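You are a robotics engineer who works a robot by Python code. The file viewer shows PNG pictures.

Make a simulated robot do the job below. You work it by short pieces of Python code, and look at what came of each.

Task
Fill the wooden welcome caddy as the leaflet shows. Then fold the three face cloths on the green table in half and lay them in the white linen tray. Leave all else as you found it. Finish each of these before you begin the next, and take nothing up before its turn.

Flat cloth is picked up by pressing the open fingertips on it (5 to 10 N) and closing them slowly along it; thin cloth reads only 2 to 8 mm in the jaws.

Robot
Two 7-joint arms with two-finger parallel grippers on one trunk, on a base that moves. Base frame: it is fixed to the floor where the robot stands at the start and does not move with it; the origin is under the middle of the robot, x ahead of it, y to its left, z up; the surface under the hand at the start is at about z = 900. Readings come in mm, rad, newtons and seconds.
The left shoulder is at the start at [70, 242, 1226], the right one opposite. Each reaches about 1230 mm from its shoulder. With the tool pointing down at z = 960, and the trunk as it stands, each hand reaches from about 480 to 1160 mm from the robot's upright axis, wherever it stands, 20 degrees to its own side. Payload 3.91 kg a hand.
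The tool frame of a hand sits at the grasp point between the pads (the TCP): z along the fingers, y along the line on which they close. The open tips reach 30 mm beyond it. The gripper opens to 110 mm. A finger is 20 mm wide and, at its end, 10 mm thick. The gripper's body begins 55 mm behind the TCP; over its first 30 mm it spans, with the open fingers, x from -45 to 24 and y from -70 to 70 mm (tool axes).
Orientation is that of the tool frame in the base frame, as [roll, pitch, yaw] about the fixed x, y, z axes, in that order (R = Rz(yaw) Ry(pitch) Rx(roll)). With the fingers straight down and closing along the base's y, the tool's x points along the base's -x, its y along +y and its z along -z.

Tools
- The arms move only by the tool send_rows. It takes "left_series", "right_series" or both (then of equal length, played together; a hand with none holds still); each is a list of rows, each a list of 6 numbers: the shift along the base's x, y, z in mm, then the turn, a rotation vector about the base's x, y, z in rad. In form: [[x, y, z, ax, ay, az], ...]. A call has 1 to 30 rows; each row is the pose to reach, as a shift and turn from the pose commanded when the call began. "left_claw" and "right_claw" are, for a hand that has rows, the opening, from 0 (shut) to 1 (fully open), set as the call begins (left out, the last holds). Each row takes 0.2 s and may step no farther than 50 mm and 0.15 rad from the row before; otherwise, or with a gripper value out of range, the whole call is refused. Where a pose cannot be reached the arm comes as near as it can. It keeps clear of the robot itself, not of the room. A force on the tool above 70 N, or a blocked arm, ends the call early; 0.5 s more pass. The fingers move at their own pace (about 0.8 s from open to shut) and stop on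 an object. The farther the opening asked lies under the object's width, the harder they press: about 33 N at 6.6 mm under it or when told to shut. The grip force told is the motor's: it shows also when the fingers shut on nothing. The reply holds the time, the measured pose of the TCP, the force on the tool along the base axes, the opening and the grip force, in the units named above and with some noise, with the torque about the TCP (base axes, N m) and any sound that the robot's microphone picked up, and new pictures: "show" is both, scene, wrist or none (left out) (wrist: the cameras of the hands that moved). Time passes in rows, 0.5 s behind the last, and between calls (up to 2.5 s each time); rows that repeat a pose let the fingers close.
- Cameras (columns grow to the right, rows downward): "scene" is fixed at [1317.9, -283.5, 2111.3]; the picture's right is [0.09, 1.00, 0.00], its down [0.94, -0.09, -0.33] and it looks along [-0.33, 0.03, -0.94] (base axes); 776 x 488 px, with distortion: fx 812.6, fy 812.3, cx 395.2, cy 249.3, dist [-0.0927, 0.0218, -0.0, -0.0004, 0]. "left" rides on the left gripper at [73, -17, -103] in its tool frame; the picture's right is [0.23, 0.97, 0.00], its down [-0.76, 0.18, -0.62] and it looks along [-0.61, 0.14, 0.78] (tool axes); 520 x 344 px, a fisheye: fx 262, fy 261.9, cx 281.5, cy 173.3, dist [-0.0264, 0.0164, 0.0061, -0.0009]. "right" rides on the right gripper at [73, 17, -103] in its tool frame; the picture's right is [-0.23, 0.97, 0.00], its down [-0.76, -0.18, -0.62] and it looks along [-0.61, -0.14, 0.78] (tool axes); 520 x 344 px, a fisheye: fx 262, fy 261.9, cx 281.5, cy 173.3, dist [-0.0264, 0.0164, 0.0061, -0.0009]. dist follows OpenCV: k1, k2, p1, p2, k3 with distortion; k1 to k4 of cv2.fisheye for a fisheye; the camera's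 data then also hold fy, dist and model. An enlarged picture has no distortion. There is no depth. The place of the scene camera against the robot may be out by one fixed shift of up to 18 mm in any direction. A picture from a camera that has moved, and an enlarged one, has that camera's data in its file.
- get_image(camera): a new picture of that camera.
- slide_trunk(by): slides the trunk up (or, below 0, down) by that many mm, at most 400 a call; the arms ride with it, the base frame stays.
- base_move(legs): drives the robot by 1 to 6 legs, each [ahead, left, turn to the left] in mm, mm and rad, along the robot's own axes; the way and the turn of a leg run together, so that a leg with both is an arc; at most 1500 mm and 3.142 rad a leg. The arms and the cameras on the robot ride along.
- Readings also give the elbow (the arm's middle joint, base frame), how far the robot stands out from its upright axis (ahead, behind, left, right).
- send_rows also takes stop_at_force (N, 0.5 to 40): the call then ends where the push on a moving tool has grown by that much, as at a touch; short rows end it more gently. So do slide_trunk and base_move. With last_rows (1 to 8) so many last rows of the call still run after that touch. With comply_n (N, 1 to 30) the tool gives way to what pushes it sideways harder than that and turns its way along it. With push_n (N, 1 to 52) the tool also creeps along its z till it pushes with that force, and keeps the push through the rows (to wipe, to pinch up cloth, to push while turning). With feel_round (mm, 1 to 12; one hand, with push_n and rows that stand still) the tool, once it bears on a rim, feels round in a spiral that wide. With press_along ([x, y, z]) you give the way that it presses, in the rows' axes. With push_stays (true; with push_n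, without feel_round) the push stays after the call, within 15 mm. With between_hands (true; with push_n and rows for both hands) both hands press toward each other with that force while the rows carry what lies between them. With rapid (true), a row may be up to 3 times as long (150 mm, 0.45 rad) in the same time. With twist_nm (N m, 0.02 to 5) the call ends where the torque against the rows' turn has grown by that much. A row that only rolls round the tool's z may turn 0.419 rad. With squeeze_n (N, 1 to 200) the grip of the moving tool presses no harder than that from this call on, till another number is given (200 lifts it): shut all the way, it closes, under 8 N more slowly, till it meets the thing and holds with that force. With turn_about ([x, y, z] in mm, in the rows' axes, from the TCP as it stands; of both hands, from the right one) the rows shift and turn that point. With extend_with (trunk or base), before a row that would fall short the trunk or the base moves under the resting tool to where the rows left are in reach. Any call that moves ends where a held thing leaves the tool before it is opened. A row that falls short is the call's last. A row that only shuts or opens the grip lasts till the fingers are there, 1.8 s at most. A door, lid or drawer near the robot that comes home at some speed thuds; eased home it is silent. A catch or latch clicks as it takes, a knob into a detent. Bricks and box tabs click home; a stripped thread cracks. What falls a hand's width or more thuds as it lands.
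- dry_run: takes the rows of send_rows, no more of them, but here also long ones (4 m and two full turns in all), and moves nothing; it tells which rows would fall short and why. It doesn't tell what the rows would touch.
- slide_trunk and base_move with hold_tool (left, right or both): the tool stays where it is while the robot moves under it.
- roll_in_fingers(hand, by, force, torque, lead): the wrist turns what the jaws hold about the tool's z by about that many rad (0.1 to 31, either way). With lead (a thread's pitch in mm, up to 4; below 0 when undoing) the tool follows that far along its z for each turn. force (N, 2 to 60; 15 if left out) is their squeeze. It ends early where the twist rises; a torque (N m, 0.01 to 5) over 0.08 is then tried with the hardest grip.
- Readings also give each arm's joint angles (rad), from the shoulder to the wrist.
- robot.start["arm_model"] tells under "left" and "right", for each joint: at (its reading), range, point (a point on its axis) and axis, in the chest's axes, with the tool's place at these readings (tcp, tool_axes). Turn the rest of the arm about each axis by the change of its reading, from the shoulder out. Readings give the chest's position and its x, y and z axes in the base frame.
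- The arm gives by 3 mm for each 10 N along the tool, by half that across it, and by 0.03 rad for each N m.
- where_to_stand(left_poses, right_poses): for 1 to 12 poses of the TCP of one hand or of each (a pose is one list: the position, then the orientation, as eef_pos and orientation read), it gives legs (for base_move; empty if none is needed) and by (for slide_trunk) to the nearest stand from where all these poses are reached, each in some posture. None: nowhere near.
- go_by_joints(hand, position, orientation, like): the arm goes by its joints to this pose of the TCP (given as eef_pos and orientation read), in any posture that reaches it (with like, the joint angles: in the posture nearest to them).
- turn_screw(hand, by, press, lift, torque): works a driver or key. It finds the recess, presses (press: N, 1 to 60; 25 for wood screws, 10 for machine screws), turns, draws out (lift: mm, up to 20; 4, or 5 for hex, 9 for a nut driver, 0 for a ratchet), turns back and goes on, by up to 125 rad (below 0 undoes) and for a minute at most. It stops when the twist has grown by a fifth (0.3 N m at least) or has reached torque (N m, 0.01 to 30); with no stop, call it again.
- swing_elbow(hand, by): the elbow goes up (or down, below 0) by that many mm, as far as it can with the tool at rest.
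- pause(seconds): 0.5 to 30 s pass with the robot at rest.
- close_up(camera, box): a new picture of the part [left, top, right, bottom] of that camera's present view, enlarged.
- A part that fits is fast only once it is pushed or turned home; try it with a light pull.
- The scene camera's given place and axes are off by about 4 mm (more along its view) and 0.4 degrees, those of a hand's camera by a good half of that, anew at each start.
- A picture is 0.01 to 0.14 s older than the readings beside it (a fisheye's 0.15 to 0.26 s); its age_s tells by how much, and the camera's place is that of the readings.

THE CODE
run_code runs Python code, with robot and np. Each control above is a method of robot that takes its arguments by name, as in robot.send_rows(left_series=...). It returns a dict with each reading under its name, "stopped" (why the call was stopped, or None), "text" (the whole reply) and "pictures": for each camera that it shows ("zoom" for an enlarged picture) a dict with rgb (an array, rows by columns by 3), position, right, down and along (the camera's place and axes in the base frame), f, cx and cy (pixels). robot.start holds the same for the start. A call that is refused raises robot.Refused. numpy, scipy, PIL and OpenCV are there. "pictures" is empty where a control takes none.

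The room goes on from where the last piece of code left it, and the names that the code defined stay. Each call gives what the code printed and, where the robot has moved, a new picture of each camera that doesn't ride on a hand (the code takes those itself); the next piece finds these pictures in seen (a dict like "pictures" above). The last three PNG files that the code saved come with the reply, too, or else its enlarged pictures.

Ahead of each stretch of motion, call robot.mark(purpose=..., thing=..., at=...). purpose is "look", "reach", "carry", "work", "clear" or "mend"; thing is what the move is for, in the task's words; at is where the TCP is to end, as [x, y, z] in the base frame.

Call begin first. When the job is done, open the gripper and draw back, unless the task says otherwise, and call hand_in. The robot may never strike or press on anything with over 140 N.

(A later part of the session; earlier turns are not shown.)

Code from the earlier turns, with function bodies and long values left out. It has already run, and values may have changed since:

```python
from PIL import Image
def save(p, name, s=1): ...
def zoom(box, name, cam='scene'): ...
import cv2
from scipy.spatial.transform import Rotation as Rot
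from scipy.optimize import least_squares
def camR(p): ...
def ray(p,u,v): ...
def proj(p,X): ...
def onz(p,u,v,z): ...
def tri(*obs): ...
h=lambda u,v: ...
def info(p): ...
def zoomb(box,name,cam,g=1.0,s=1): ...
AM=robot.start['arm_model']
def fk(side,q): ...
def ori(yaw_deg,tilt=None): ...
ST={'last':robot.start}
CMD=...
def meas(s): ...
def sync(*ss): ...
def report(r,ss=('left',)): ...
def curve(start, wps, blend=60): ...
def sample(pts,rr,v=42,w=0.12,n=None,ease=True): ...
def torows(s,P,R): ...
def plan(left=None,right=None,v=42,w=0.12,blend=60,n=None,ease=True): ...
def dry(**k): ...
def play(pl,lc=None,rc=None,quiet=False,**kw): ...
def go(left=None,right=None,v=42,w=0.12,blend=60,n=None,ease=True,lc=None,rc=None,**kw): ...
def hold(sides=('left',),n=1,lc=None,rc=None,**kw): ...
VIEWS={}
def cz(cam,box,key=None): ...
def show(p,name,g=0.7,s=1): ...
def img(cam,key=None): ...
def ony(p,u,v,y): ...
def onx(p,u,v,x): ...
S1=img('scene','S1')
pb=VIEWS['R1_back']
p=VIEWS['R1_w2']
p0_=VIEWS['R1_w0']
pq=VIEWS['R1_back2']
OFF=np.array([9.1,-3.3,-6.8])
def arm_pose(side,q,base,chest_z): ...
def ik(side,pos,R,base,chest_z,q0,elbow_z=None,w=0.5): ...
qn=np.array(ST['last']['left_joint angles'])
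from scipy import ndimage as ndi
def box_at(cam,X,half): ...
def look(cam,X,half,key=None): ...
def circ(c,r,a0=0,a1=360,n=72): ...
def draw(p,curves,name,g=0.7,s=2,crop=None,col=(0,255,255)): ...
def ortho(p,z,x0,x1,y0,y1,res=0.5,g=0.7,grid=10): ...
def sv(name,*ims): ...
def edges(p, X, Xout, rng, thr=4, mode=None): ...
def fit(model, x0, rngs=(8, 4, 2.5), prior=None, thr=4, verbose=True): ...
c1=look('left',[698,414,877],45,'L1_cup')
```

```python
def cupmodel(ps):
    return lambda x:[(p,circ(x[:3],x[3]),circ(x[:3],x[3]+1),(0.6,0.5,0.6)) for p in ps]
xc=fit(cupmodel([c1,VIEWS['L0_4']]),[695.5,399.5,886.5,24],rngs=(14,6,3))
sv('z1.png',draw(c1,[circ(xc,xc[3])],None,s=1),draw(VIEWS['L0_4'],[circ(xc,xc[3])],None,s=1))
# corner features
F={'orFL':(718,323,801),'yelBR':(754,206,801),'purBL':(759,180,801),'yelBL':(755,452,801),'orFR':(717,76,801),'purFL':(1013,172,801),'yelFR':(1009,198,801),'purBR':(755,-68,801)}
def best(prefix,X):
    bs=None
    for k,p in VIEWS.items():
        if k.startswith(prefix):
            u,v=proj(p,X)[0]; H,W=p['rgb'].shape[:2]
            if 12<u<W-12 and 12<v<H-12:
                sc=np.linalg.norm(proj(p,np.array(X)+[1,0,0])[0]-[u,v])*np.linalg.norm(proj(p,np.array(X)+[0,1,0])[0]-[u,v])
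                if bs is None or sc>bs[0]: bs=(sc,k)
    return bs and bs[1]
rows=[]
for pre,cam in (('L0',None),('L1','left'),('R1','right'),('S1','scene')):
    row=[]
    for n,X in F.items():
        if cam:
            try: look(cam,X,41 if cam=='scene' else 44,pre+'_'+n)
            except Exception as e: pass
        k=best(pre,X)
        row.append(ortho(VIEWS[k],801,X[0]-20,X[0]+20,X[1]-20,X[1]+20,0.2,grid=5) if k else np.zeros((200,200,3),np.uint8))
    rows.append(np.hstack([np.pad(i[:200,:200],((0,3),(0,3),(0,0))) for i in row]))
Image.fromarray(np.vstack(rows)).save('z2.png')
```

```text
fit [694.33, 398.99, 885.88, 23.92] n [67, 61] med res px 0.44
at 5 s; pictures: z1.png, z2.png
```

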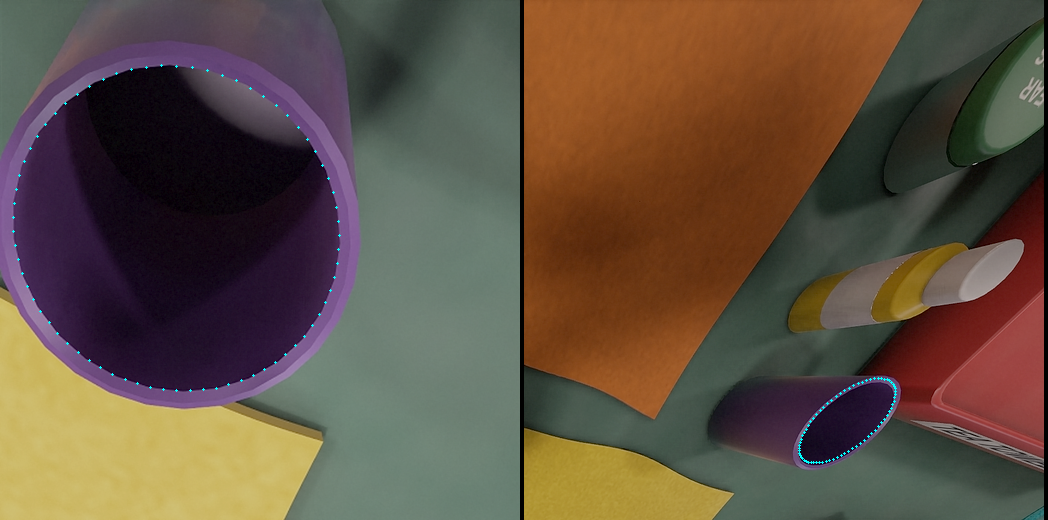

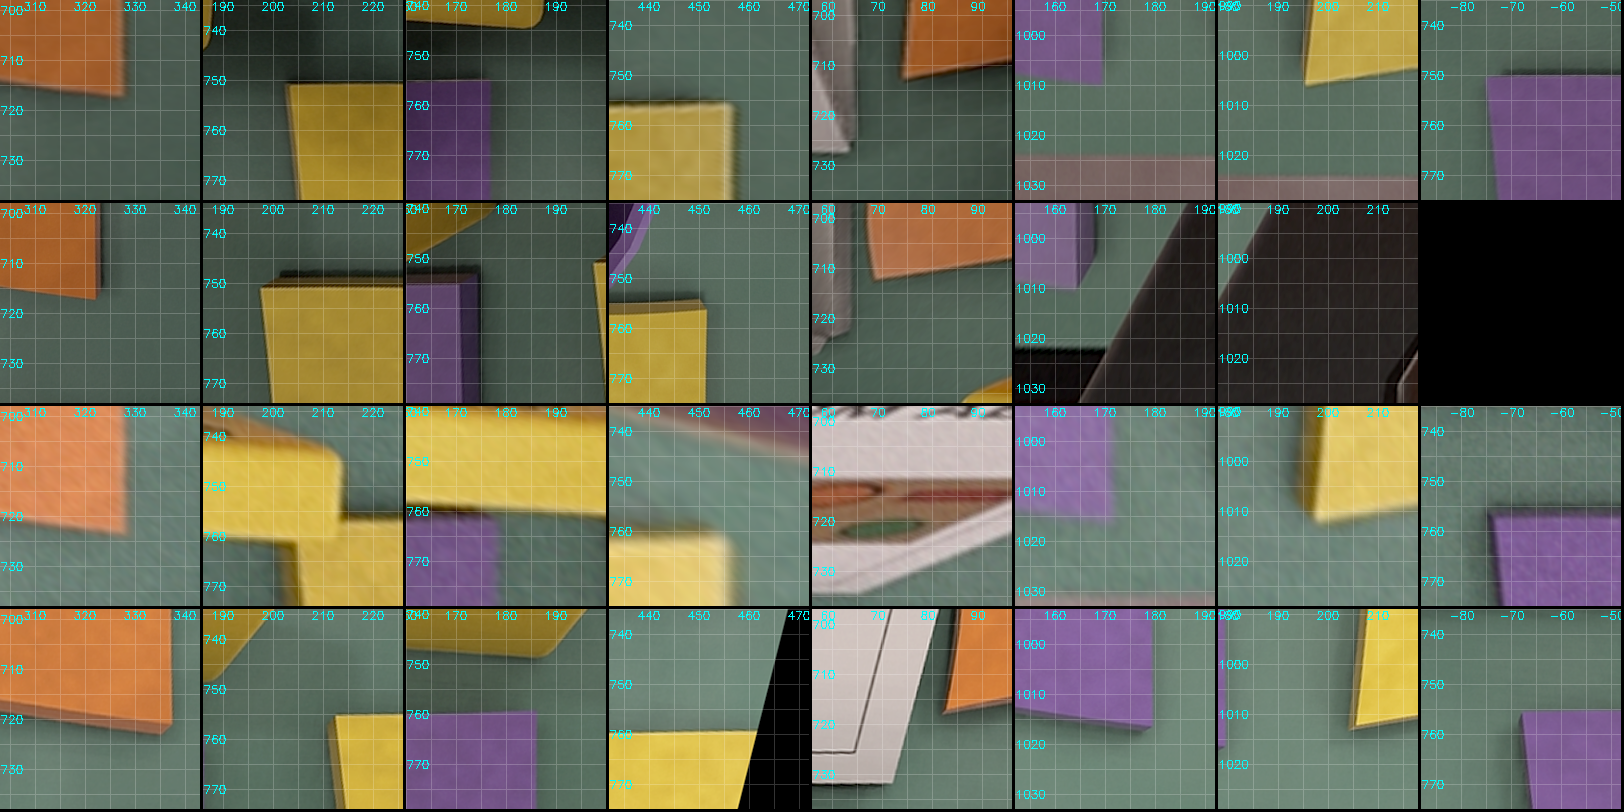

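```python
robot.mark(purpose='reach',thing='purple cup',at=[694.5,399,874])
r=go(left=[((694.5,399,930),ori(10),25),((694.5,399,874),ori(10))],v=30)
r=hold(lc=0,squeeze_n=15)
p=img('left','L2'); show(p,'z1.png',0.7,2)
c2=look('left',[694,399,886],90,'L2_cup'); show(c2,'z2.png',0.7,1.5)
```

```text
t 6.0 stopped: None chest z 1304.7 base [-1.1, -0.1, -0.006]
  left pos [693.6 399.5 876.4] err [-0.9  0.5  2.4] rot err [-0.2 -0.3  0. ] F [-0.3, -0.1, 0.0] T [0.01, -0.03, -0.01] open 84.0 grip 0.2 elbow [309.0, 713.0, 1181.0] q [1.065, 1.119, -1.389, 1.876, 1.271, -1.363, 0.942]
  >> ["left joints allow a turn about the tool's z of: [3.84, -2.094]"]
t 8.2 stopped: None chest z 1304.8 base [-1.1, -0.1, -0.006]
  left pos [693.4 399.9 876.4] err [-1.1  0.9  2.4] rot err [-0.3 -0.1 -0.1] F [0.5, 0.3, 0.7] T [0.06, -0.02, -0.02] open 52.1 grip 12.3 elbow [309.0, 713.0, 1180.0] q [1.063, 1.117, -1.388, 1.874, 1.274, -1.365, 0.939]
  >> ["left joints allow a turn about the tool's z of: [3.84, -2.094]"]
at 8 s; pictures: scene, z1.png, z2.png
```

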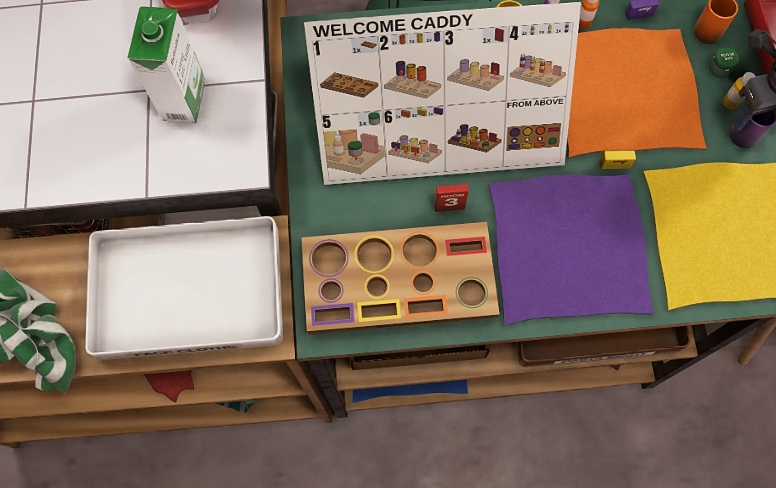

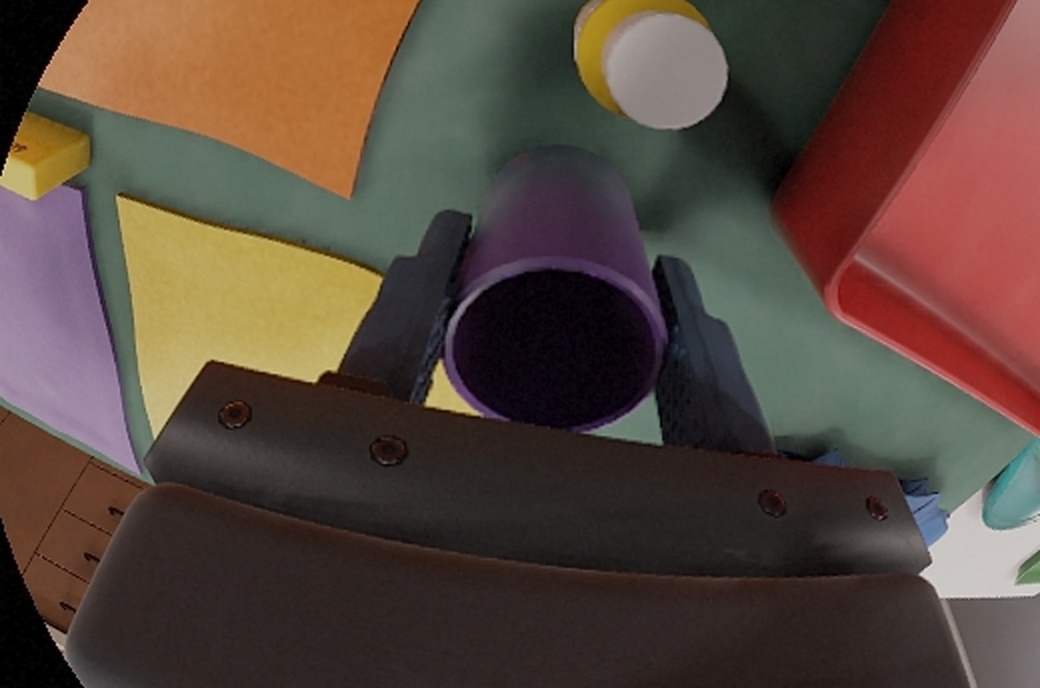

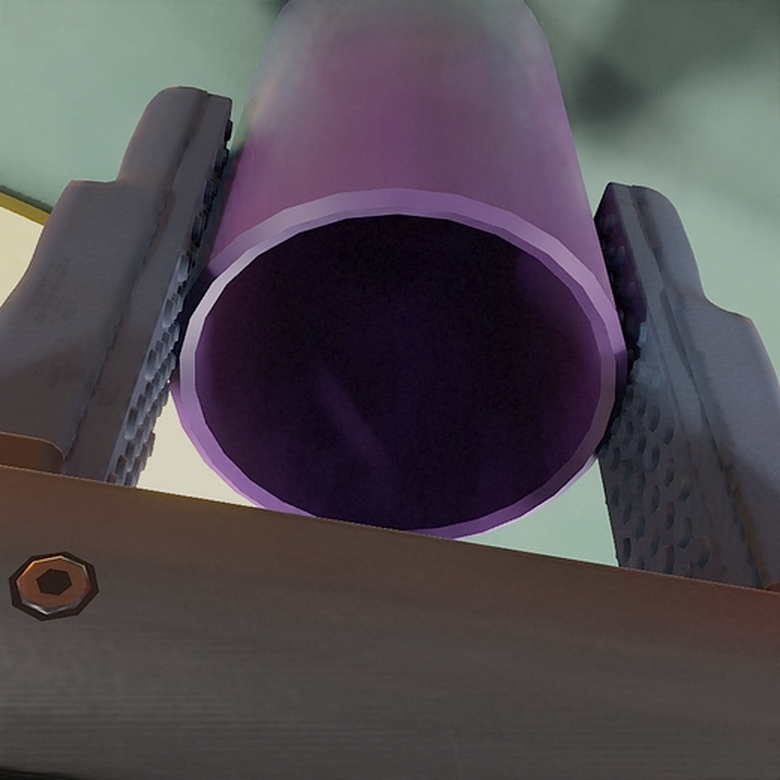

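```python
# mount from several pairs of readings
def mount_from(p):
    t,R=p['tcp']; M=R.as_matrix(); return M.T@(np.array(p['position'])-t), camR(p)@M
np.set_printoptions(precision=4)
for k in ('L0','L1','L2','R0','R1'): print(k,*mount_from(VIEWS[k]),sep='\n')
np.set_printoptions(precision=1)
x2=fit(cupmodel([c2]),[694,399,886,24],rngs=(14,6,3),prior=lambda x:[(x[3]-23.92)*100])
t,R=meas('left'); print('cup in tool',R.inv().apply(x2[:3]-t))
def finger_pts(t,R,op):
    out=[]
    for s in (-1,1):
        y=s*op/2
        out+= [np.c_[np.linspace(-10,10,11),np.full(11,y),np.full(11,30)], np.c_[np.full(16,10),np.full(16,y),np.linspace(-30,30,16)],np.c_[np.full(16,-10),np.full(16,y),np.linspace(-30,30,16)],np.c_[np.full(6,10),y+s*np.linspace(0,10,6),np.full(6,30)]]
    return [t+R.apply(o) for o in out]
draw(c2,[circ(x2,x2[3])]+finger_pts(t,R,52.1),'z1.png',s=2)
a=VIEWS['L0_5']; b=VIEWS['L0_6']
sv('z2.png',draw(a,finger_pts(*a['tcp'],110),None,s=1),draw(b,finger_pts(*b['tcp'],110),None,s=1))
```

```text
L0
[  74.731   -16.4186 -102.177 ]
[[ 0.227   0.9739 -0.0005]
 [-0.7623  0.1773 -0.6224]
 [-0.6061  0.1417  0.7826]]
L1
[  74.543   -15.9858 -102.4422]
[[ 0.2264  0.974  -0.0001]
 [-0.7632  0.1773 -0.6214]
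 [-0.6052  0.1407  0.7836]]
L2
[  74.3769  -16.1303 -102.3114]
[[ 0.2273  0.9738 -0.0015]
 [-0.7632  0.1772 -0.6215]
 [-0.6049  0.1425  0.7835]]
R0
[  72.4979   16.2711 -102.1486]
[[-0.2281  0.9736  0.0005]
 [-0.7626 -0.1784 -0.6219]
 [-0.6054 -0.1423  0.7831]]
R1
[  72.5977   16.3668 -102.1812]
[[-0.2285  0.9735  0.0002]
 [-0.762  -0.1787 -0.6224]
 [-0.6059 -0.1424  0.7827]]
fit [695.67, 400.0, 884.61, 23.92] n [72] med res px 0.22
cup in tool [-2.3 -0.3 -8.2]
at 8 s; pictures: z1.png, z2.png
```

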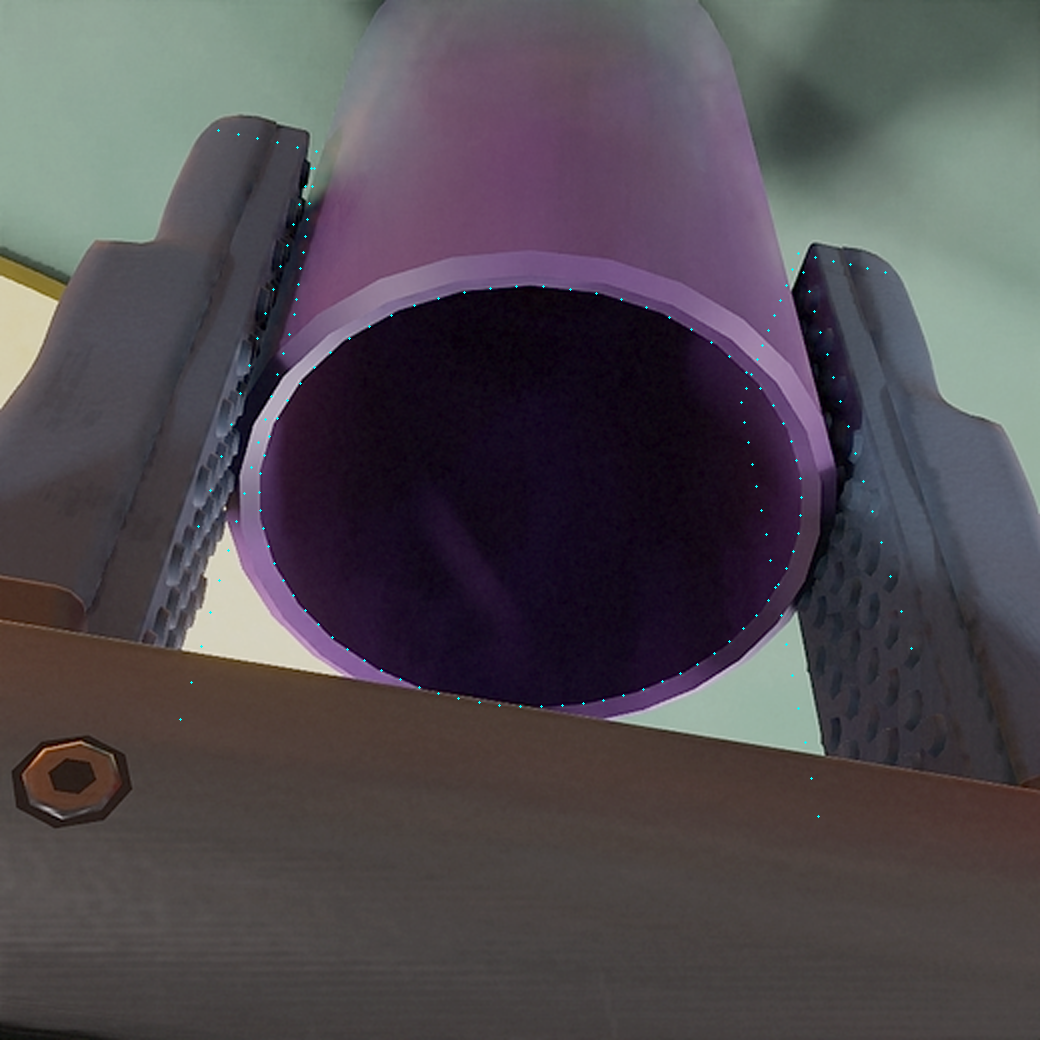

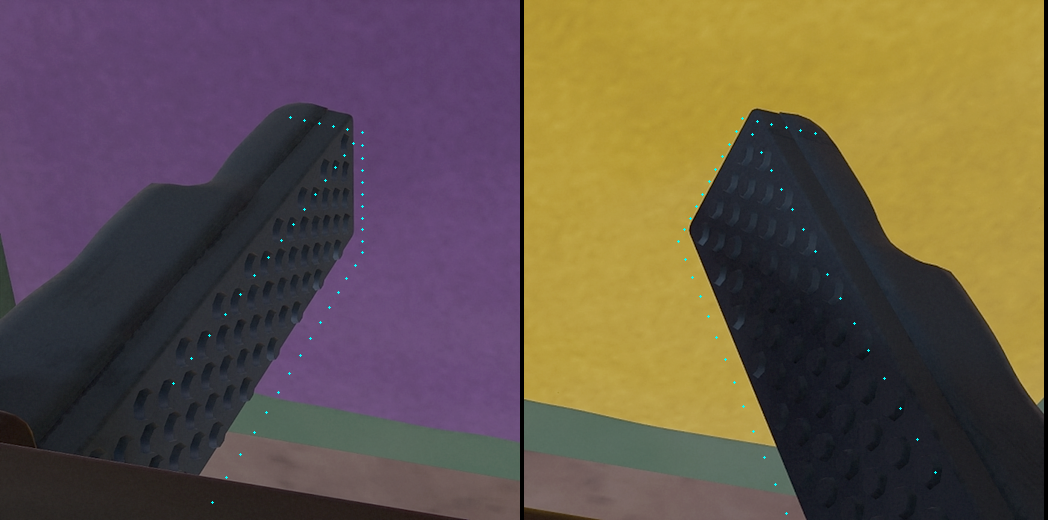

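```python
for n in ('orFL','yelBR','purBL'): look('left',F[n],40,'L2_'+n)
look('left',[627,386,890],45,'L2_cap')
MOUNT={'left':(np.array([74.55,-16.18,-102.31]),np.mean([mount_from(VIEWS[k])[1] for k in ('L0','L1','L2')],0)),'right':(np.array([72.55,16.32,-102.16]),np.mean([mount_from(VIEWS[k])[1] for k in ('R0','R1')],0))}
def tool_of(p,side):
    m,A=MOUNT[side]; R=Rot.from_matrix(camR(p).T@A); return np.array(p['position'])-R.apply(m),R
def fresh(*ss):
    for s in ss or ('left',):
        p=img(s); t,R=tool_of(p,s); e=np.degrees((R*CMD[s][1].inv()).as_rotvec()); CMD[s]=(t,CMD[s][1] if np.abs(e).max()<0.8 else R)
        print('now',s,t,'rot off',e)
_rep=report
def report(r,ss=('left',)):
    r=dict(r); r['text']='\n'.join(l for l in r['text'].split('\n') if 'joints allow' not in l); _rep(r,ss)
fresh('left','right')
GRASP={'cup':tool_of(VIEWS['L2_cup'],'left')}
robot.mark(purpose='carry',thing='purple cup',at=[866,-362,880])
r=go(left=[((693.5,399.5,975),ori(10),45),((815,270,990),ori(-35))])
r=robot.base_move(legs=[[11,-120,0.006]]); ST['last']=r; sync(); report(r,('left','right')); print(r['stands out'])
```

```text
now left [693.5 400.1 876.4] rot off [-0.3 -0.  -0.1]
now right [ 618.3 -339.2 1292.3] rot off [-0.1  0.1 -0. ]
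t 11.4 stopped: None chest z 1304.6 base [-1.1, -0.1, -0.006]
  left pos [815.6 269.5 989.7] err [ 0.6 -0.5 -0.3] rot err [ 0.  -0.4  0.3] F [-0.2, 0.0, -0.2] T [-0.01, -0.01, 0.0] open 52.1 grip 12.4 elbow [444.0, 619.0, 1196.0] q [1.269, 0.834, -1.372, 1.698, 1.358, -1.557, 0.237]
t 13.4 stopped: None chest z 1304.6 base [13.3, -117.2, 0.008]
  left pos [825.6 155.8 989.8] err [0. 0. 0.] rot err [0. 0. 0.] F [-0.1, 0.1, -0.3] T [-0.02, -0.01, -0.01] open 52.1 grip 11.7 elbow [453.0, 503.0, 1196.0] q [1.269, 0.834, -1.37, 1.693, 1.365, -1.559, 0.229]
  right pos [ 632.  -455.4 1291.6] err [0. 0. 0.] rot err [0. 0. 0.] F [0.3, 0.0, -0.1] T [0.01, 0.04, 0.01] open 110.0 grip 0.0 elbow [344.0, -834.0, 1315.0] q [1.55, 1.136, -1.155, 2.121, 1.77, -1.908, 1.018]
[870.0, 270.0, 710.0, 810.0]
at 13 s; pictures: scene, 126_zoom.png, 128_zoom.png, 130_zoom.png
```

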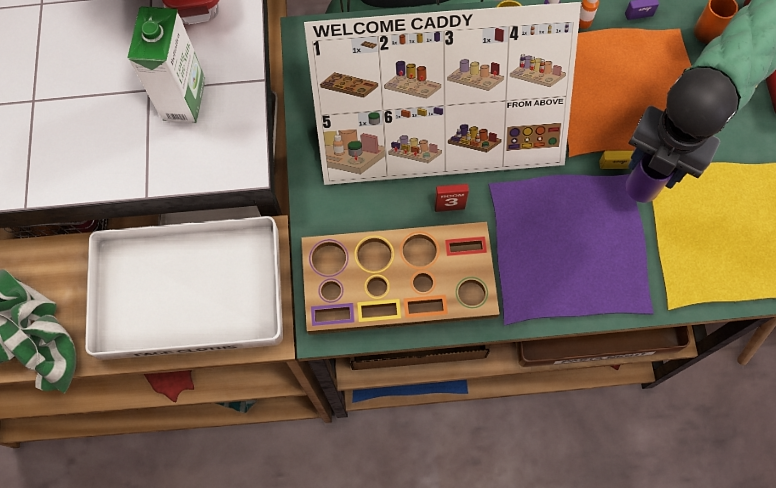

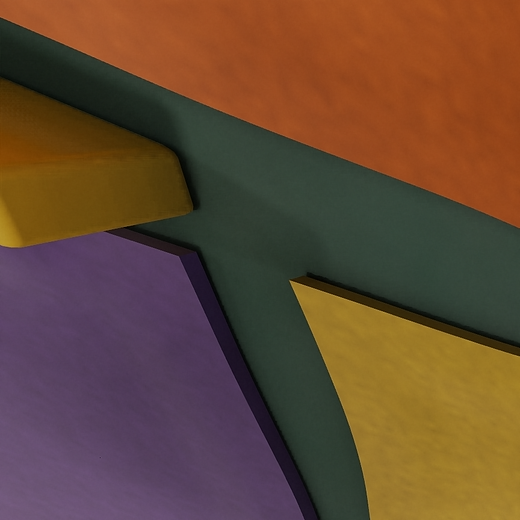

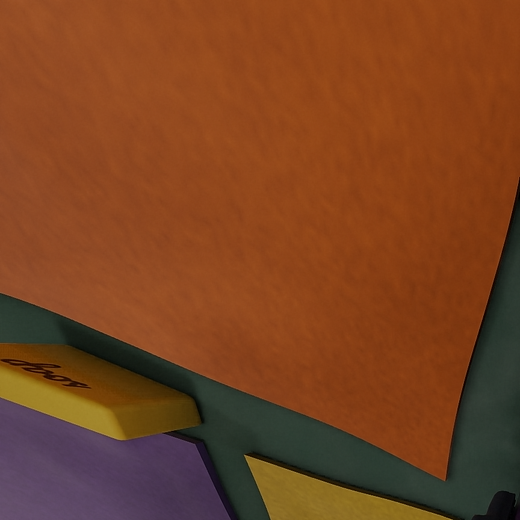

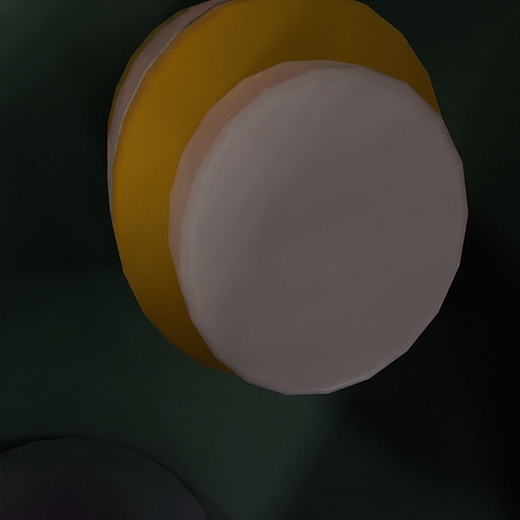

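```python
for i,b in enumerate([[298,228,427,309],[298,255,427,336],[380,215,509,296],[380,245,509,326],[400,170,529,251]]): cz('scene',b,'SC_%d'%i)
fresh('left')
for n in ('purBR','purFL','purBL'): look('left',F[n],40,'L3_'+n)
r=go(left=[((880,20,985),None),((880,-130,975),ori(-80))])
p=img('left','L4'); show(p,'z1.png',0.7,2)
show(VIEWS['SC_0'],'z2.png',0.9)
```

```text
now left [824.7 154.9 989.6] rot off [-0.1  0.1 -0. ]
t 15.7 stopped: None chest z 1304.5 base [13.3, -116.9, 0.008]
  left pos [ 880.5 -128.5  974.8] err [ 0.5  1.5 -0.2] rot err [ 0.2  0.1 -0. ] F [-0.1, 0.0, -0.4] T [0.0, -0.01, 0.01] open 52.1 grip 12.5 elbow [584.0, 285.0, 1185.0] q [1.328, 0.361, -1.454, 1.415, 1.337, -1.562, -0.36]
at 16 s; pictures: scene, z1.png, z2.png
```

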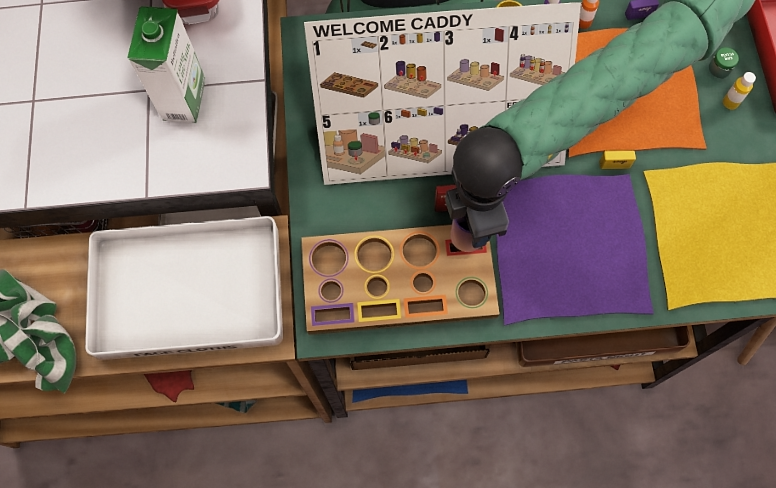

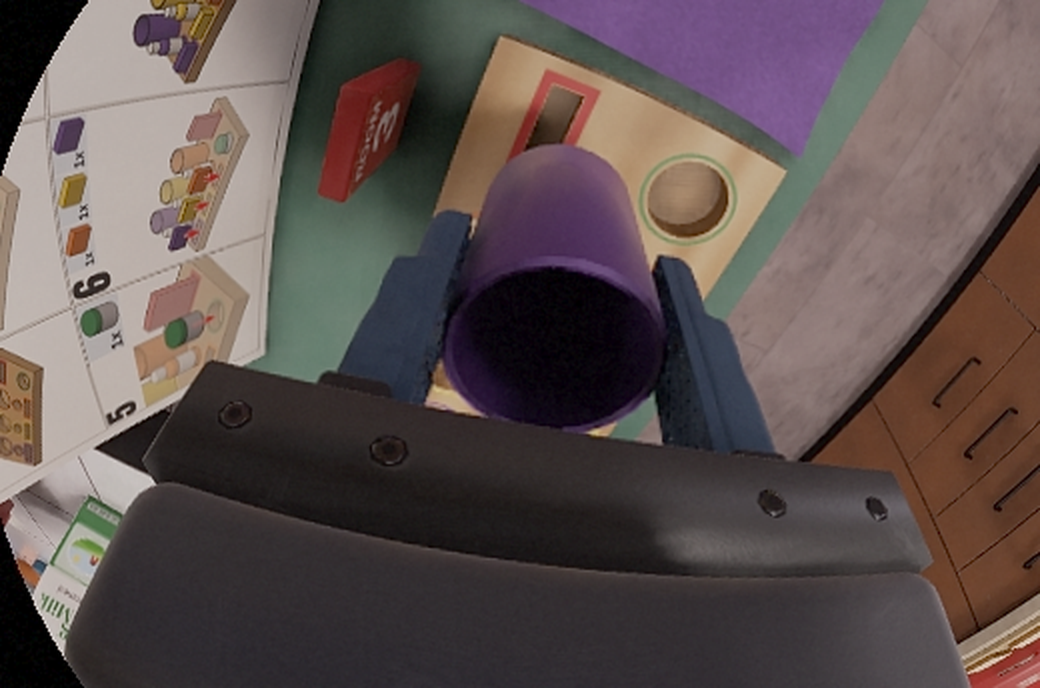

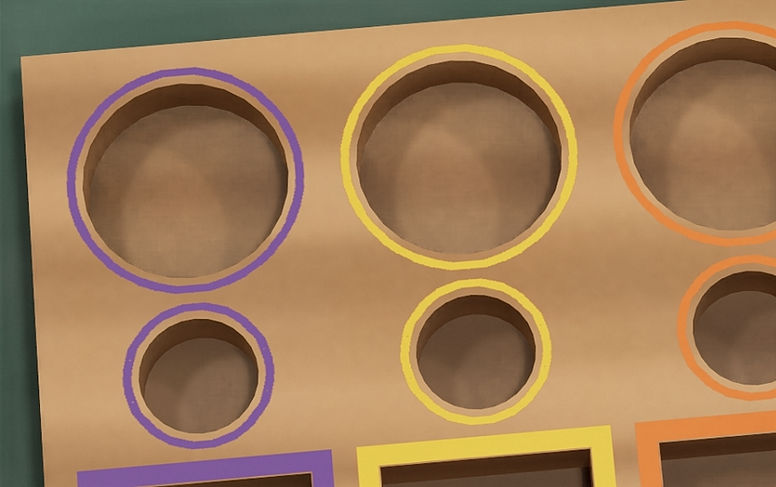

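```python
for n,X,hf in (('green',(952,-137,823),40),('red',(870,-125,823),40),('purFR',(1008,-82,805),40),('card',(778,-150,850),50),('purBR',(752,-72,805),40)): look('left',X,hf,'L4_'+n)
# hole geometry from scene zooms (scene camera's own frame, z=822)
ZC=822.
a=ortho(VIEWS['SC_0'],ZC,825,1005,-405,-235,0.25); b=ortho(VIEWS['SC_1'],ZC,825,1005,-405,-235,0.25)
c=ortho(VIEWS['SC_2'],ZC,825,1005,-250,-75,0.25); d=ortho(VIEWS['SC_3'],ZC,825,1005,-250,-75,0.25)
a[400:]=b[400:]; c[360:]=d[360:]
sv('z1.png',a,c)
sv('z2.png',*[draw(VIEWS[k],[],None,s=1) for k in ('L4_green','L4_red','L4_card')])
```

```text
at 16 s; pictures: z1.png, z2.png
```

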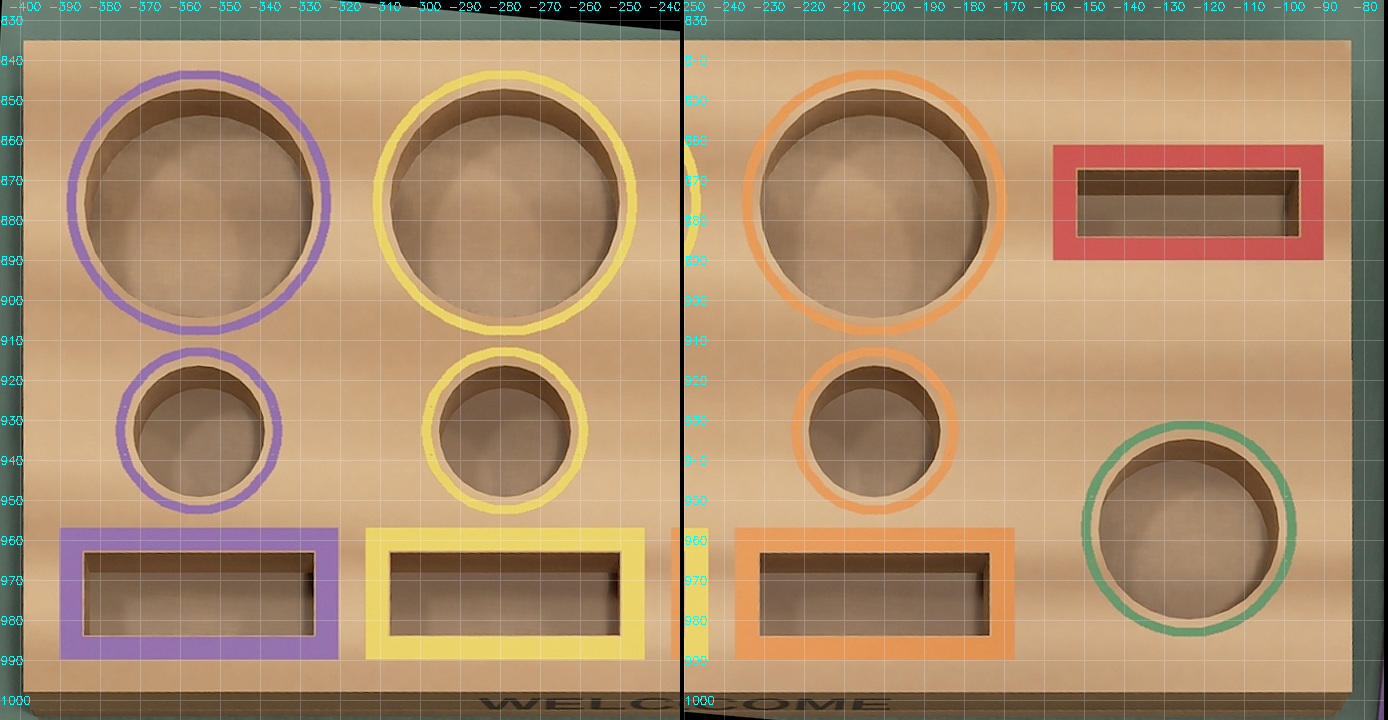

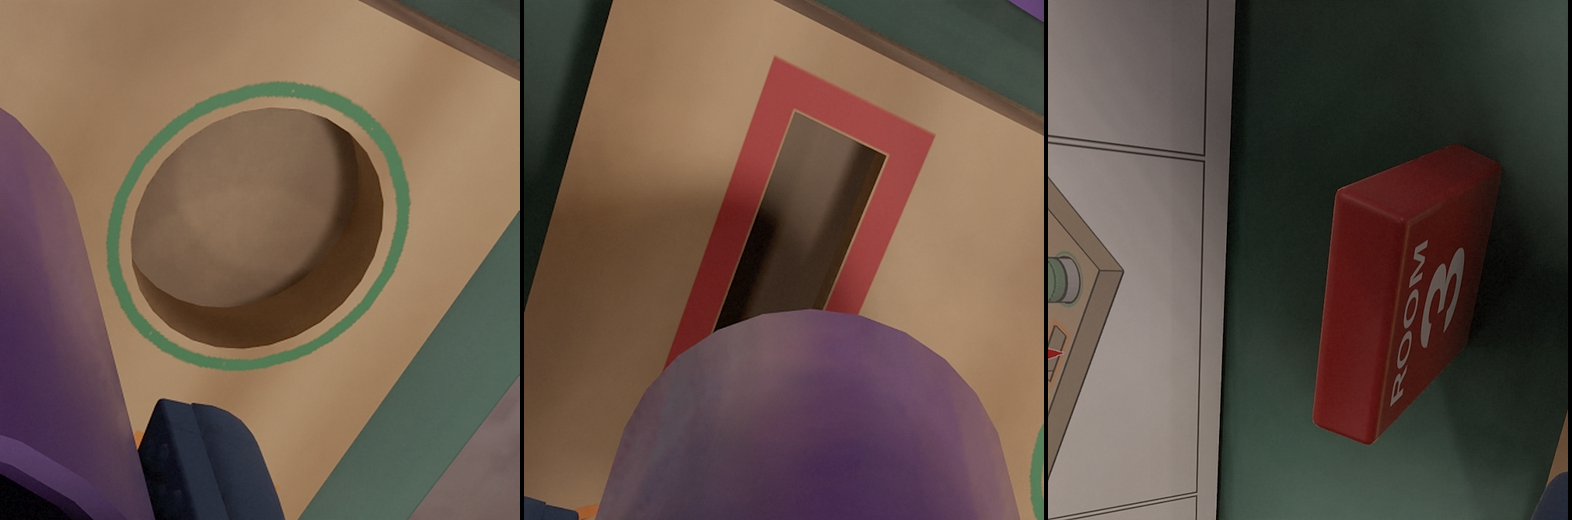

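```python
def seg(a,b,n=14,trim=0.08):
    t=np.linspace(trim,1-trim,n)[:,None]; return np.array(a,float)*(1-t)+np.array(b,float)*t
def rect_curves(cx,cy,z,hx,hy,yaw=0):
    c,s=np.cos(yaw),np.sin(yaw); T=lambda P:np.c_[cx+c*P[:,0]-s*P[:,1],cy+s*P[:,0]+c*P[:,1],np.full(len(P),z)]
    out=[]
    for a,b,o in [((-hx,-hy),(-hx,hy),(-1,0)),((hx,-hy),(hx,hy),(1,0)),((-hx,-hy),(hx,-hy),(0,-1)),((-hx,hy),(hx,hy),(0,1))]:
        P=seg(a,b); out.append((T(P),T(P+o)))
    return out
WOOD=np.array([205,165,125.]); COL={'purple':(140,105,175),'yellow':(232,212,100),'orange':(232,150,88),'red':(205,85,88),'green':(100,155,110)}
def cmode(c):
    d=WOOD-np.array(COL[c],float); d=d-0.7*WOOD*(d@WOOD)/(WOOD@WOOD); return d/np.linalg.norm(d)
CG={}
for c,y,k0,k1 in (('purple',-355.3,'SC_0','SC_1'),('yellow',-279,'SC_0','SC_1'),('orange',-202.5,'SC_2','SC_3')):
    for n,x,r,k in (('cup',875.7,33,k0),('bottle',932.7,20.8,k1)):
        p=VIEWS[k]; CG[n,c]=fit(lambda v:[(p,circ([v[0],v[1],ZC],v[2]),circ([v[0],v[1],ZC],v[2]+1),cmode(c))],[x,y,r],rngs=(4,2))
    p=VIEWS[k1]; CG['soap',c]=fit(lambda v:[(p,X,Xo,cmode(c)) for X,Xo in rect_curves(v[0],v[1],ZC,v[2],v[3])],[973.4,y,16.5,34.9],rngs=(4,2))
p=VIEWS['SC_3']; CG['jar','green']=fit(lambda v:[(p,circ([v[0],v[1],ZC],v[2]),circ([v[0],v[1],ZC],v[2]+1),cmode('green'))],[957.2,-124,27],rngs=(4,2))
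p=VIEWS['SC_2']; CG['card','red']=fit(lambda v:[(p,X,Xo,cmode('red')) for X,Xo in rect_curves(v[0],v[1],ZC,v[2],v[3])],[875.7,-124.2,14.4,33.8],rngs=(4,2))
C0=np.array([916.,-240.])
def cadpt(key,cp):
    g=CG[key]; d=(g[:2]-C0)*cp[4]; c,s=np.cos(cp[3]),np.sin(cp[3]); return np.array([cp[0]+c*d[0]-s*d[1],cp[1]+s*d[0]+c*d[1],cp[2]])
def cadcurves(key,cp):
    g=CG[key]; c=cadpt(key,cp)
    if len(g)==3: return [(circ(c,g[2]*cp[4]),circ(c,g[2]*cp[4]+1))]
    return rect_curves(*c,g[2]*cp[4],g[3]*cp[4],cp[3])
def cadmodel(obs):
    return lambda cp:[(p,X,Xo,cmode(k[1])) for p,ks in obs for k in ks for X,Xo in cadcurves(k,cp)]
cp0=[910,-250,824,0,1]
sv('z1.png',ortho(VIEWS['L4_green'],824,915,990,-175,-95,0.2,grid=5),ortho(VIEWS['L4_red'],824,835,910,-175,-85,0.2,grid=5))
sv('z2.png',ortho(VIEWS['L0_0'],824,825,1000,-330,-85,0.3))
```

```text
fit [875.57, -355.41, 33.06] n [72] med res px 0.26
fit [932.56, -355.39, 20.84] n [72] med res px 0.23
fit [973.28, -355.39, 16.48, 34.85] n [14, 14, 14, 14] med res px 0.00
fit [875.56, -278.92, 33.12] n [72] med res px 0.25
fit [932.53, -278.88, 20.88] n [72] med res px 0.24
fit [973.28, -278.83, 16.52, 34.91] n [14, 14, 14, 14] med res px 0.00
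fit [875.56, -202.51, 33.13] n [72] med res px 0.23
fit [932.58, -202.44, 20.91] n [72] med res px 0.24
fit [973.36, -202.43, 16.53, 34.91] n [14, 14, 14, 14] med res px 0.00
fit [957.03, -123.87, 26.96] n [72] med res px 0.20
fit [875.53, -124.03, 14.45, 33.83] n [14, 14, 14, 14] med res px 0.00
at 16 s; pictures: z1.png, z2.png
```

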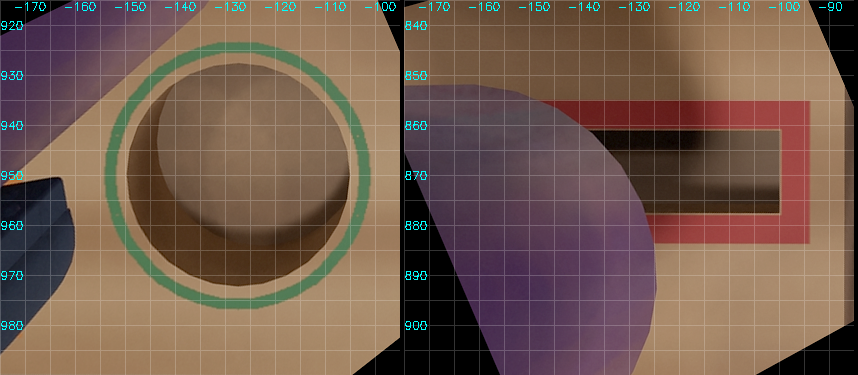

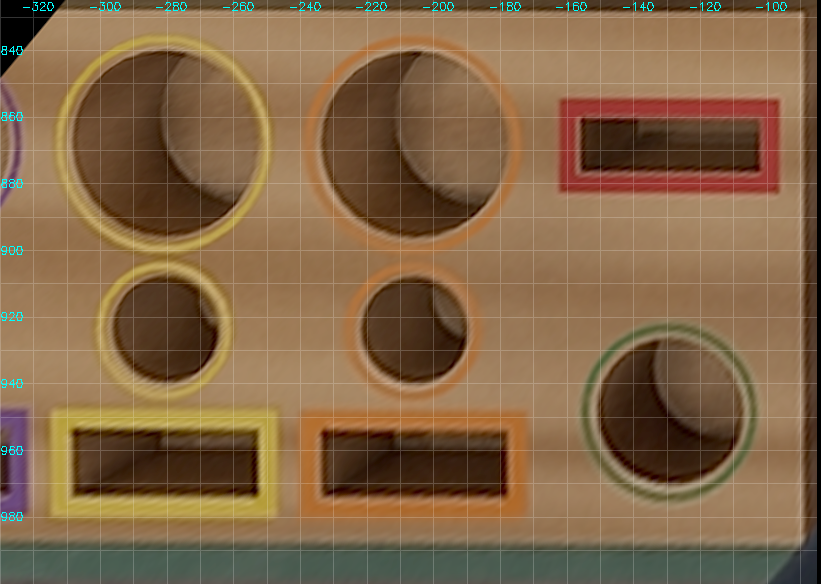

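```python
F2={'orFL':(716,324),'yelBR':(750,201),'purBL':(754,176),'yelBL':(754,451),'orFR':(712,73),'purFL':(1005,169),'purBR':(750,-72),'purFR':(1003,-79)}
rows=[]; USED={}
for pre in ('L0','L1','L2','L3','L4'):
    row=[]
    for n,X in F2.items():
        k=best(pre,(*X,805)); USED[pre,n]=k
        row.append(ortho(VIEWS[k],805,X[0]-10,X[0]+10,X[1]-10,X[1]+10,0.1,grid=2) if k else np.zeros((200,200,3),np.uint8))
    rows.append(np.hstack([i[:200,:200] for i in row]))
Image.fromarray(np.vstack(rows)).save('z2.png')
```

```text
at 16 s; pictures: z2.png
```

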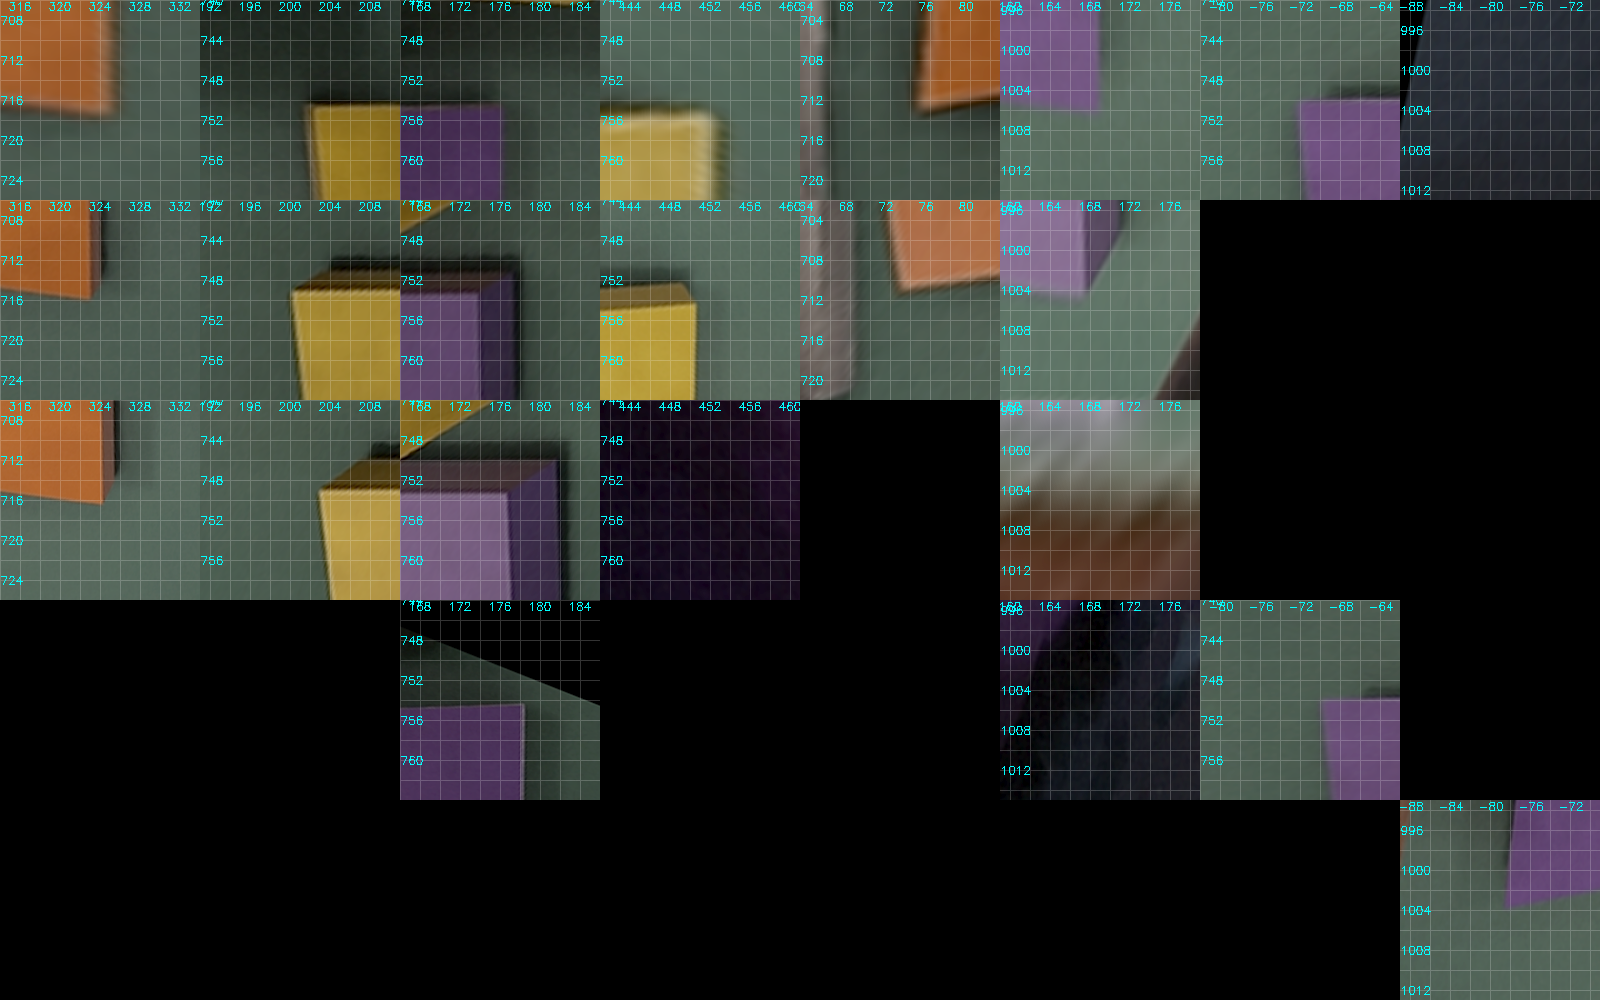

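```python
PK={'L0':{'orFL':(112,115),'yelBR':(112,105),'purBL':(105,105),'yelBL':(118,113),'orFR':(119,113),'purFL':(101,112),'purBR':(97,100)},
'L1':{'orFL':(90,99),'yelBR':(91,90),'purBL':(79,93),'yelBL':(96,102),'orFR':(99,92),'purFL':(85,98)},
'L2':{'orFL':(102,103),'yelBR':(119,90),'purBL':(107,93)},'L3':{'purBL':(125,104),'purBR':(121,99)},'L4':{'purFR':(106,108)}}
PTS=[]  # (station, view key, feature, uv)
for st,d in PK.items():
    for n,(j,i) in d.items():
        X=(F2[n][0]-10+i*0.1,F2[n][1]-10+j*0.1,805); PTS.append((st,USED[st,n],n,proj(VIEWS[USED[st,n]],X)[0]))
def corr(p,m,se=None,side='left'):
    t,R=tool_of(p,side); q={k:v for k,v in p.items()}
    dR=Rot.from_rotvec(R.apply(m[3:6]*1e-3)); pos=np.array(p['position'])+R.apply(m[:3]); A=dR.apply(camR(p))
    if se is not None:
        eR=Rot.from_rotvec(se[3:6]*1e-3); pos=t+eR.apply(pos-t)+se[:3]; A=eR.apply(A)
    q['position']=pos; q['right'],q['down'],q['along']=A; return q
# edge data, found once per view
ED=[]
def add_cad(st,key,keys,cp,rngs=(10,5,2.5),mask=None,fix_scale=True):
    p=VIEWS[key]
    def mdl(c):
        out=[(p,X,Xo,cmode(k[1])) for k in keys for X,Xo in cadcurves(k,c)]
        return out
    c=fit(mdl,cp,rngs=rngs,prior=lambda c:[(c[4]-1)*1e4,(c[2]-cp[2])*0.5,(c[3]-cp[3])*100])
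    ims=[]
    for k in keys:
        for j,(X,Xo) in enumerate(cadcurves(k,c)):
            e,n,ok=edges(p,X,Xo,2.5,3,cmode(k[1])); ok&=np.abs(((proj(p,X)-e)*n).sum(1))<1.5
            if ok.sum()>3: ED.append((st,key,k,j,e,n,ok)); ims.append(X[ok])
    return c,draw(p,ims,None,s=1)
ca,ia=add_cad('L0','L0_0',[('cup','yellow'),('cup','orange'),('bottle','yellow'),('bottle','orange'),('jar','green'),('card','red'),('soap','yellow'),('soap','orange'),('soap','purple'),('bottle','purple')],[907.5,-244.5,824,0,1],rngs=(3,2))
cb,ib=add_cad('L4','L4_green',[('jar','green')],[909,-243.4,824,0,1],rngs=(6,3))
cc,ic=add_cad('L4','L4_red',[('card','red')],[909.7,-244,824,0,1],rngs=(6,3))
sv('z1.png',ia,ib,ic)
CE=[]
for st,key,x in (('L1','L1_cup',xc),('L0','L0_4',xc),('L2','L2_cup',x2)):
    CE.append((st,key,*edges(VIEWS[key],circ(x,x[3]),circ(x,x[3]+1),3,4,(0.6,0.5,0.6))))
FING=[('L0_5',(352,115),(10,-55,30)),('L0_5',(353,232),(-10,-55,30)),('L0_6',(228,110),(10,55,30)),('L0_6',(165,230),(-10,55,30))]
def pscale(p,X): return np.linalg.norm(np.array(X)-p['position'])/ (np.linalg.norm(np.array(X)-p['position'])/1.0)
def mmpp(p,X):
    X=np.array(X,float); d=X-p['position']; a=np.cross(d,[1,0,0.]); a/=np.linalg.norm(a); b=np.cross(d,a); b/=np.linalg.norm(b)
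    u=proj(p,[X,X+a,X+b]); return 1/np.sqrt(np.linalg.norm(u[1]-u[0])*np.linalg.norm(u[2]-u[0]))
def solveBA(stations,wf=1.0):
    fn=list(F2); x0=np.r_[np.zeros(6),[909,-243,824,0,1],[694.3,399,886,24],[0,0],[805],np.array([F2[n] for n in fn]).ravel(),np.zeros(6*len(stations)),[0.8,0,0]]
    def un(x): return x[:6],x[6:11],x[11:15],x[15:17],x[17],x[18:34].reshape(-1,2),dict(zip(stations,x[34:-3].reshape(-1,6))),x[-3:]
    sc={}
    def f(x):
        m,cp,cu,dcu,zc,fx,se,fg=un(x); out=[]; cache={}
        def P(st,key):
            if key not in cache: cache[key]=corr(VIEWS[key],m,se[st])
            return cache[key]
        for st,key,n,uv in PTS:
            X=np.r_[fx[fn.index(n)],zc]; s=sc.setdefault((key,n),mmpp(VIEWS[key],X)); out.append((proj(P(st,key),X)[0]-uv)*s/0.25)
        for st,key,k,j,e,n,ok in ED:
            X=cadcurves(k,cp)[j][0]; s=sc.setdefault((key,k),mmpp(VIEWS[key],X[0])); out.append(((proj(P(st,key),X)-e)*n).sum(1)[ok]*s/0.6)
        for st,key,e,n,ok in CE:
            c=cu[:3].copy()
            if st=='L2':
                t,R=tool_of(VIEWS[key],'left'); c=c+R.apply([dcu[0],dcu[1],0]); out.append([dcu[0]/0.2,(R.inv().apply(c-t-se[st][:3]))[1]/0.3])
            X=circ(c,cu[3]); s=sc.setdefault(key,mmpp(VIEWS[key],c)); out.append(((proj(P(st,key),X)-e)*n).sum(1)[ok]*s/0.6)
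        for key,uv,Xt in FING:
            t,R=tool_of(VIEWS[key],'left'); Xt=np.array(Xt,float); Xt[1]+=np.sign(Xt[1])*fg[0]; Xt[2]+=fg[1]; Xt[0]+=np.sign(Xt[0])*fg[2]
            X=t+R.apply(Xt); s=sc.setdefault(key,mmpp(VIEWS[key],X)); out.append((proj(corr(VIEWS[key],m),X)[0]-uv)*s/0.3*wf)
        out+= [m[:3]/1.5,m[3:]/2.5,[(cp[4]-1)/0.006],[(fg[0]-0.5)/0.7,fg[1]/1.0,fg[2]/0.5]]+[np.r_[s[:3]/0.5,s[3:]/1.2] for s in se.values()]
        return np.concatenate([np.ravel(o) for o in out])
    s=least_squares(f,x0,loss='soft_l1',x_scale='jac'); m,cp,cu,dcu,zc,fx,se,fg=un(s.x)
    sd=np.sqrt(np.diag(np.linalg.inv(s.jac.T@s.jac)))
    print('cost',round(s.cost,1),'mount',m,'+-',sd[:6]); print('caddy',np.round(cp,4).tolist(),'+-',np.round(sd[6:11],4).tolist()); print('cup',cu,dcu,'cloth z',round(zc,1),'fing',fg)
    for k,v in se.items(): print(' ',k,v)
    return m,cp,dict(zip(fn,fx)),zc,se
ML,CP,FX,ZCL,SE=solveBA(['L0','L1','L2','L3','L4'])
```

```text
fit [911.25, -250.21, 818.59, -0.0, 1.0] n [70, 69, 60, 56, 62, 14, 14, 14, 14, 14, 14, 13, 14, 14, 14, 14, 14, 14, 14, 14, 14, 69] med res px 0.26
fit [910.11, -244.46, 821.16, -0.0, 1.0] n [72] med res px 0.43
fit [909.69, -244.11, 821.67, -0.0, 1.0] n [12, 7, 0, 14] med res px 0.03
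cost 101.9 mount [-2.   0.6  0.1  3.1 -0.8 -1.7] +- [0.6 0.3 1.1 1.1 1.3 1.7]
caddy [910.1049, -243.6722, 824.6883, 0.0005, 0.9857] +- [1.111, 1.4374, 1.8602, 0.0019, 0.0043]
cup [697.  400.3 885.1  23.8] [-0.1  0.1] cloth z 805.1 fing [ 1.  -0.  -0.4]
  L0 [-0.6  0.1  0.2  0.   1.  -0.5]
  L1 [ 0.6  0.8 -1.1  1.1 -0.3 -0. ]
  L2 [-0.3 -0.2  0.3 -0.4 -0.3 -0.2]
  L3 [-0.1 -0.6  0.1 -0.6  0.2 -0.1]
  L4 [ 0.6  0.  -0.1  0.  -0.2  0.7]
at 16 s; pictures: z1.png
```

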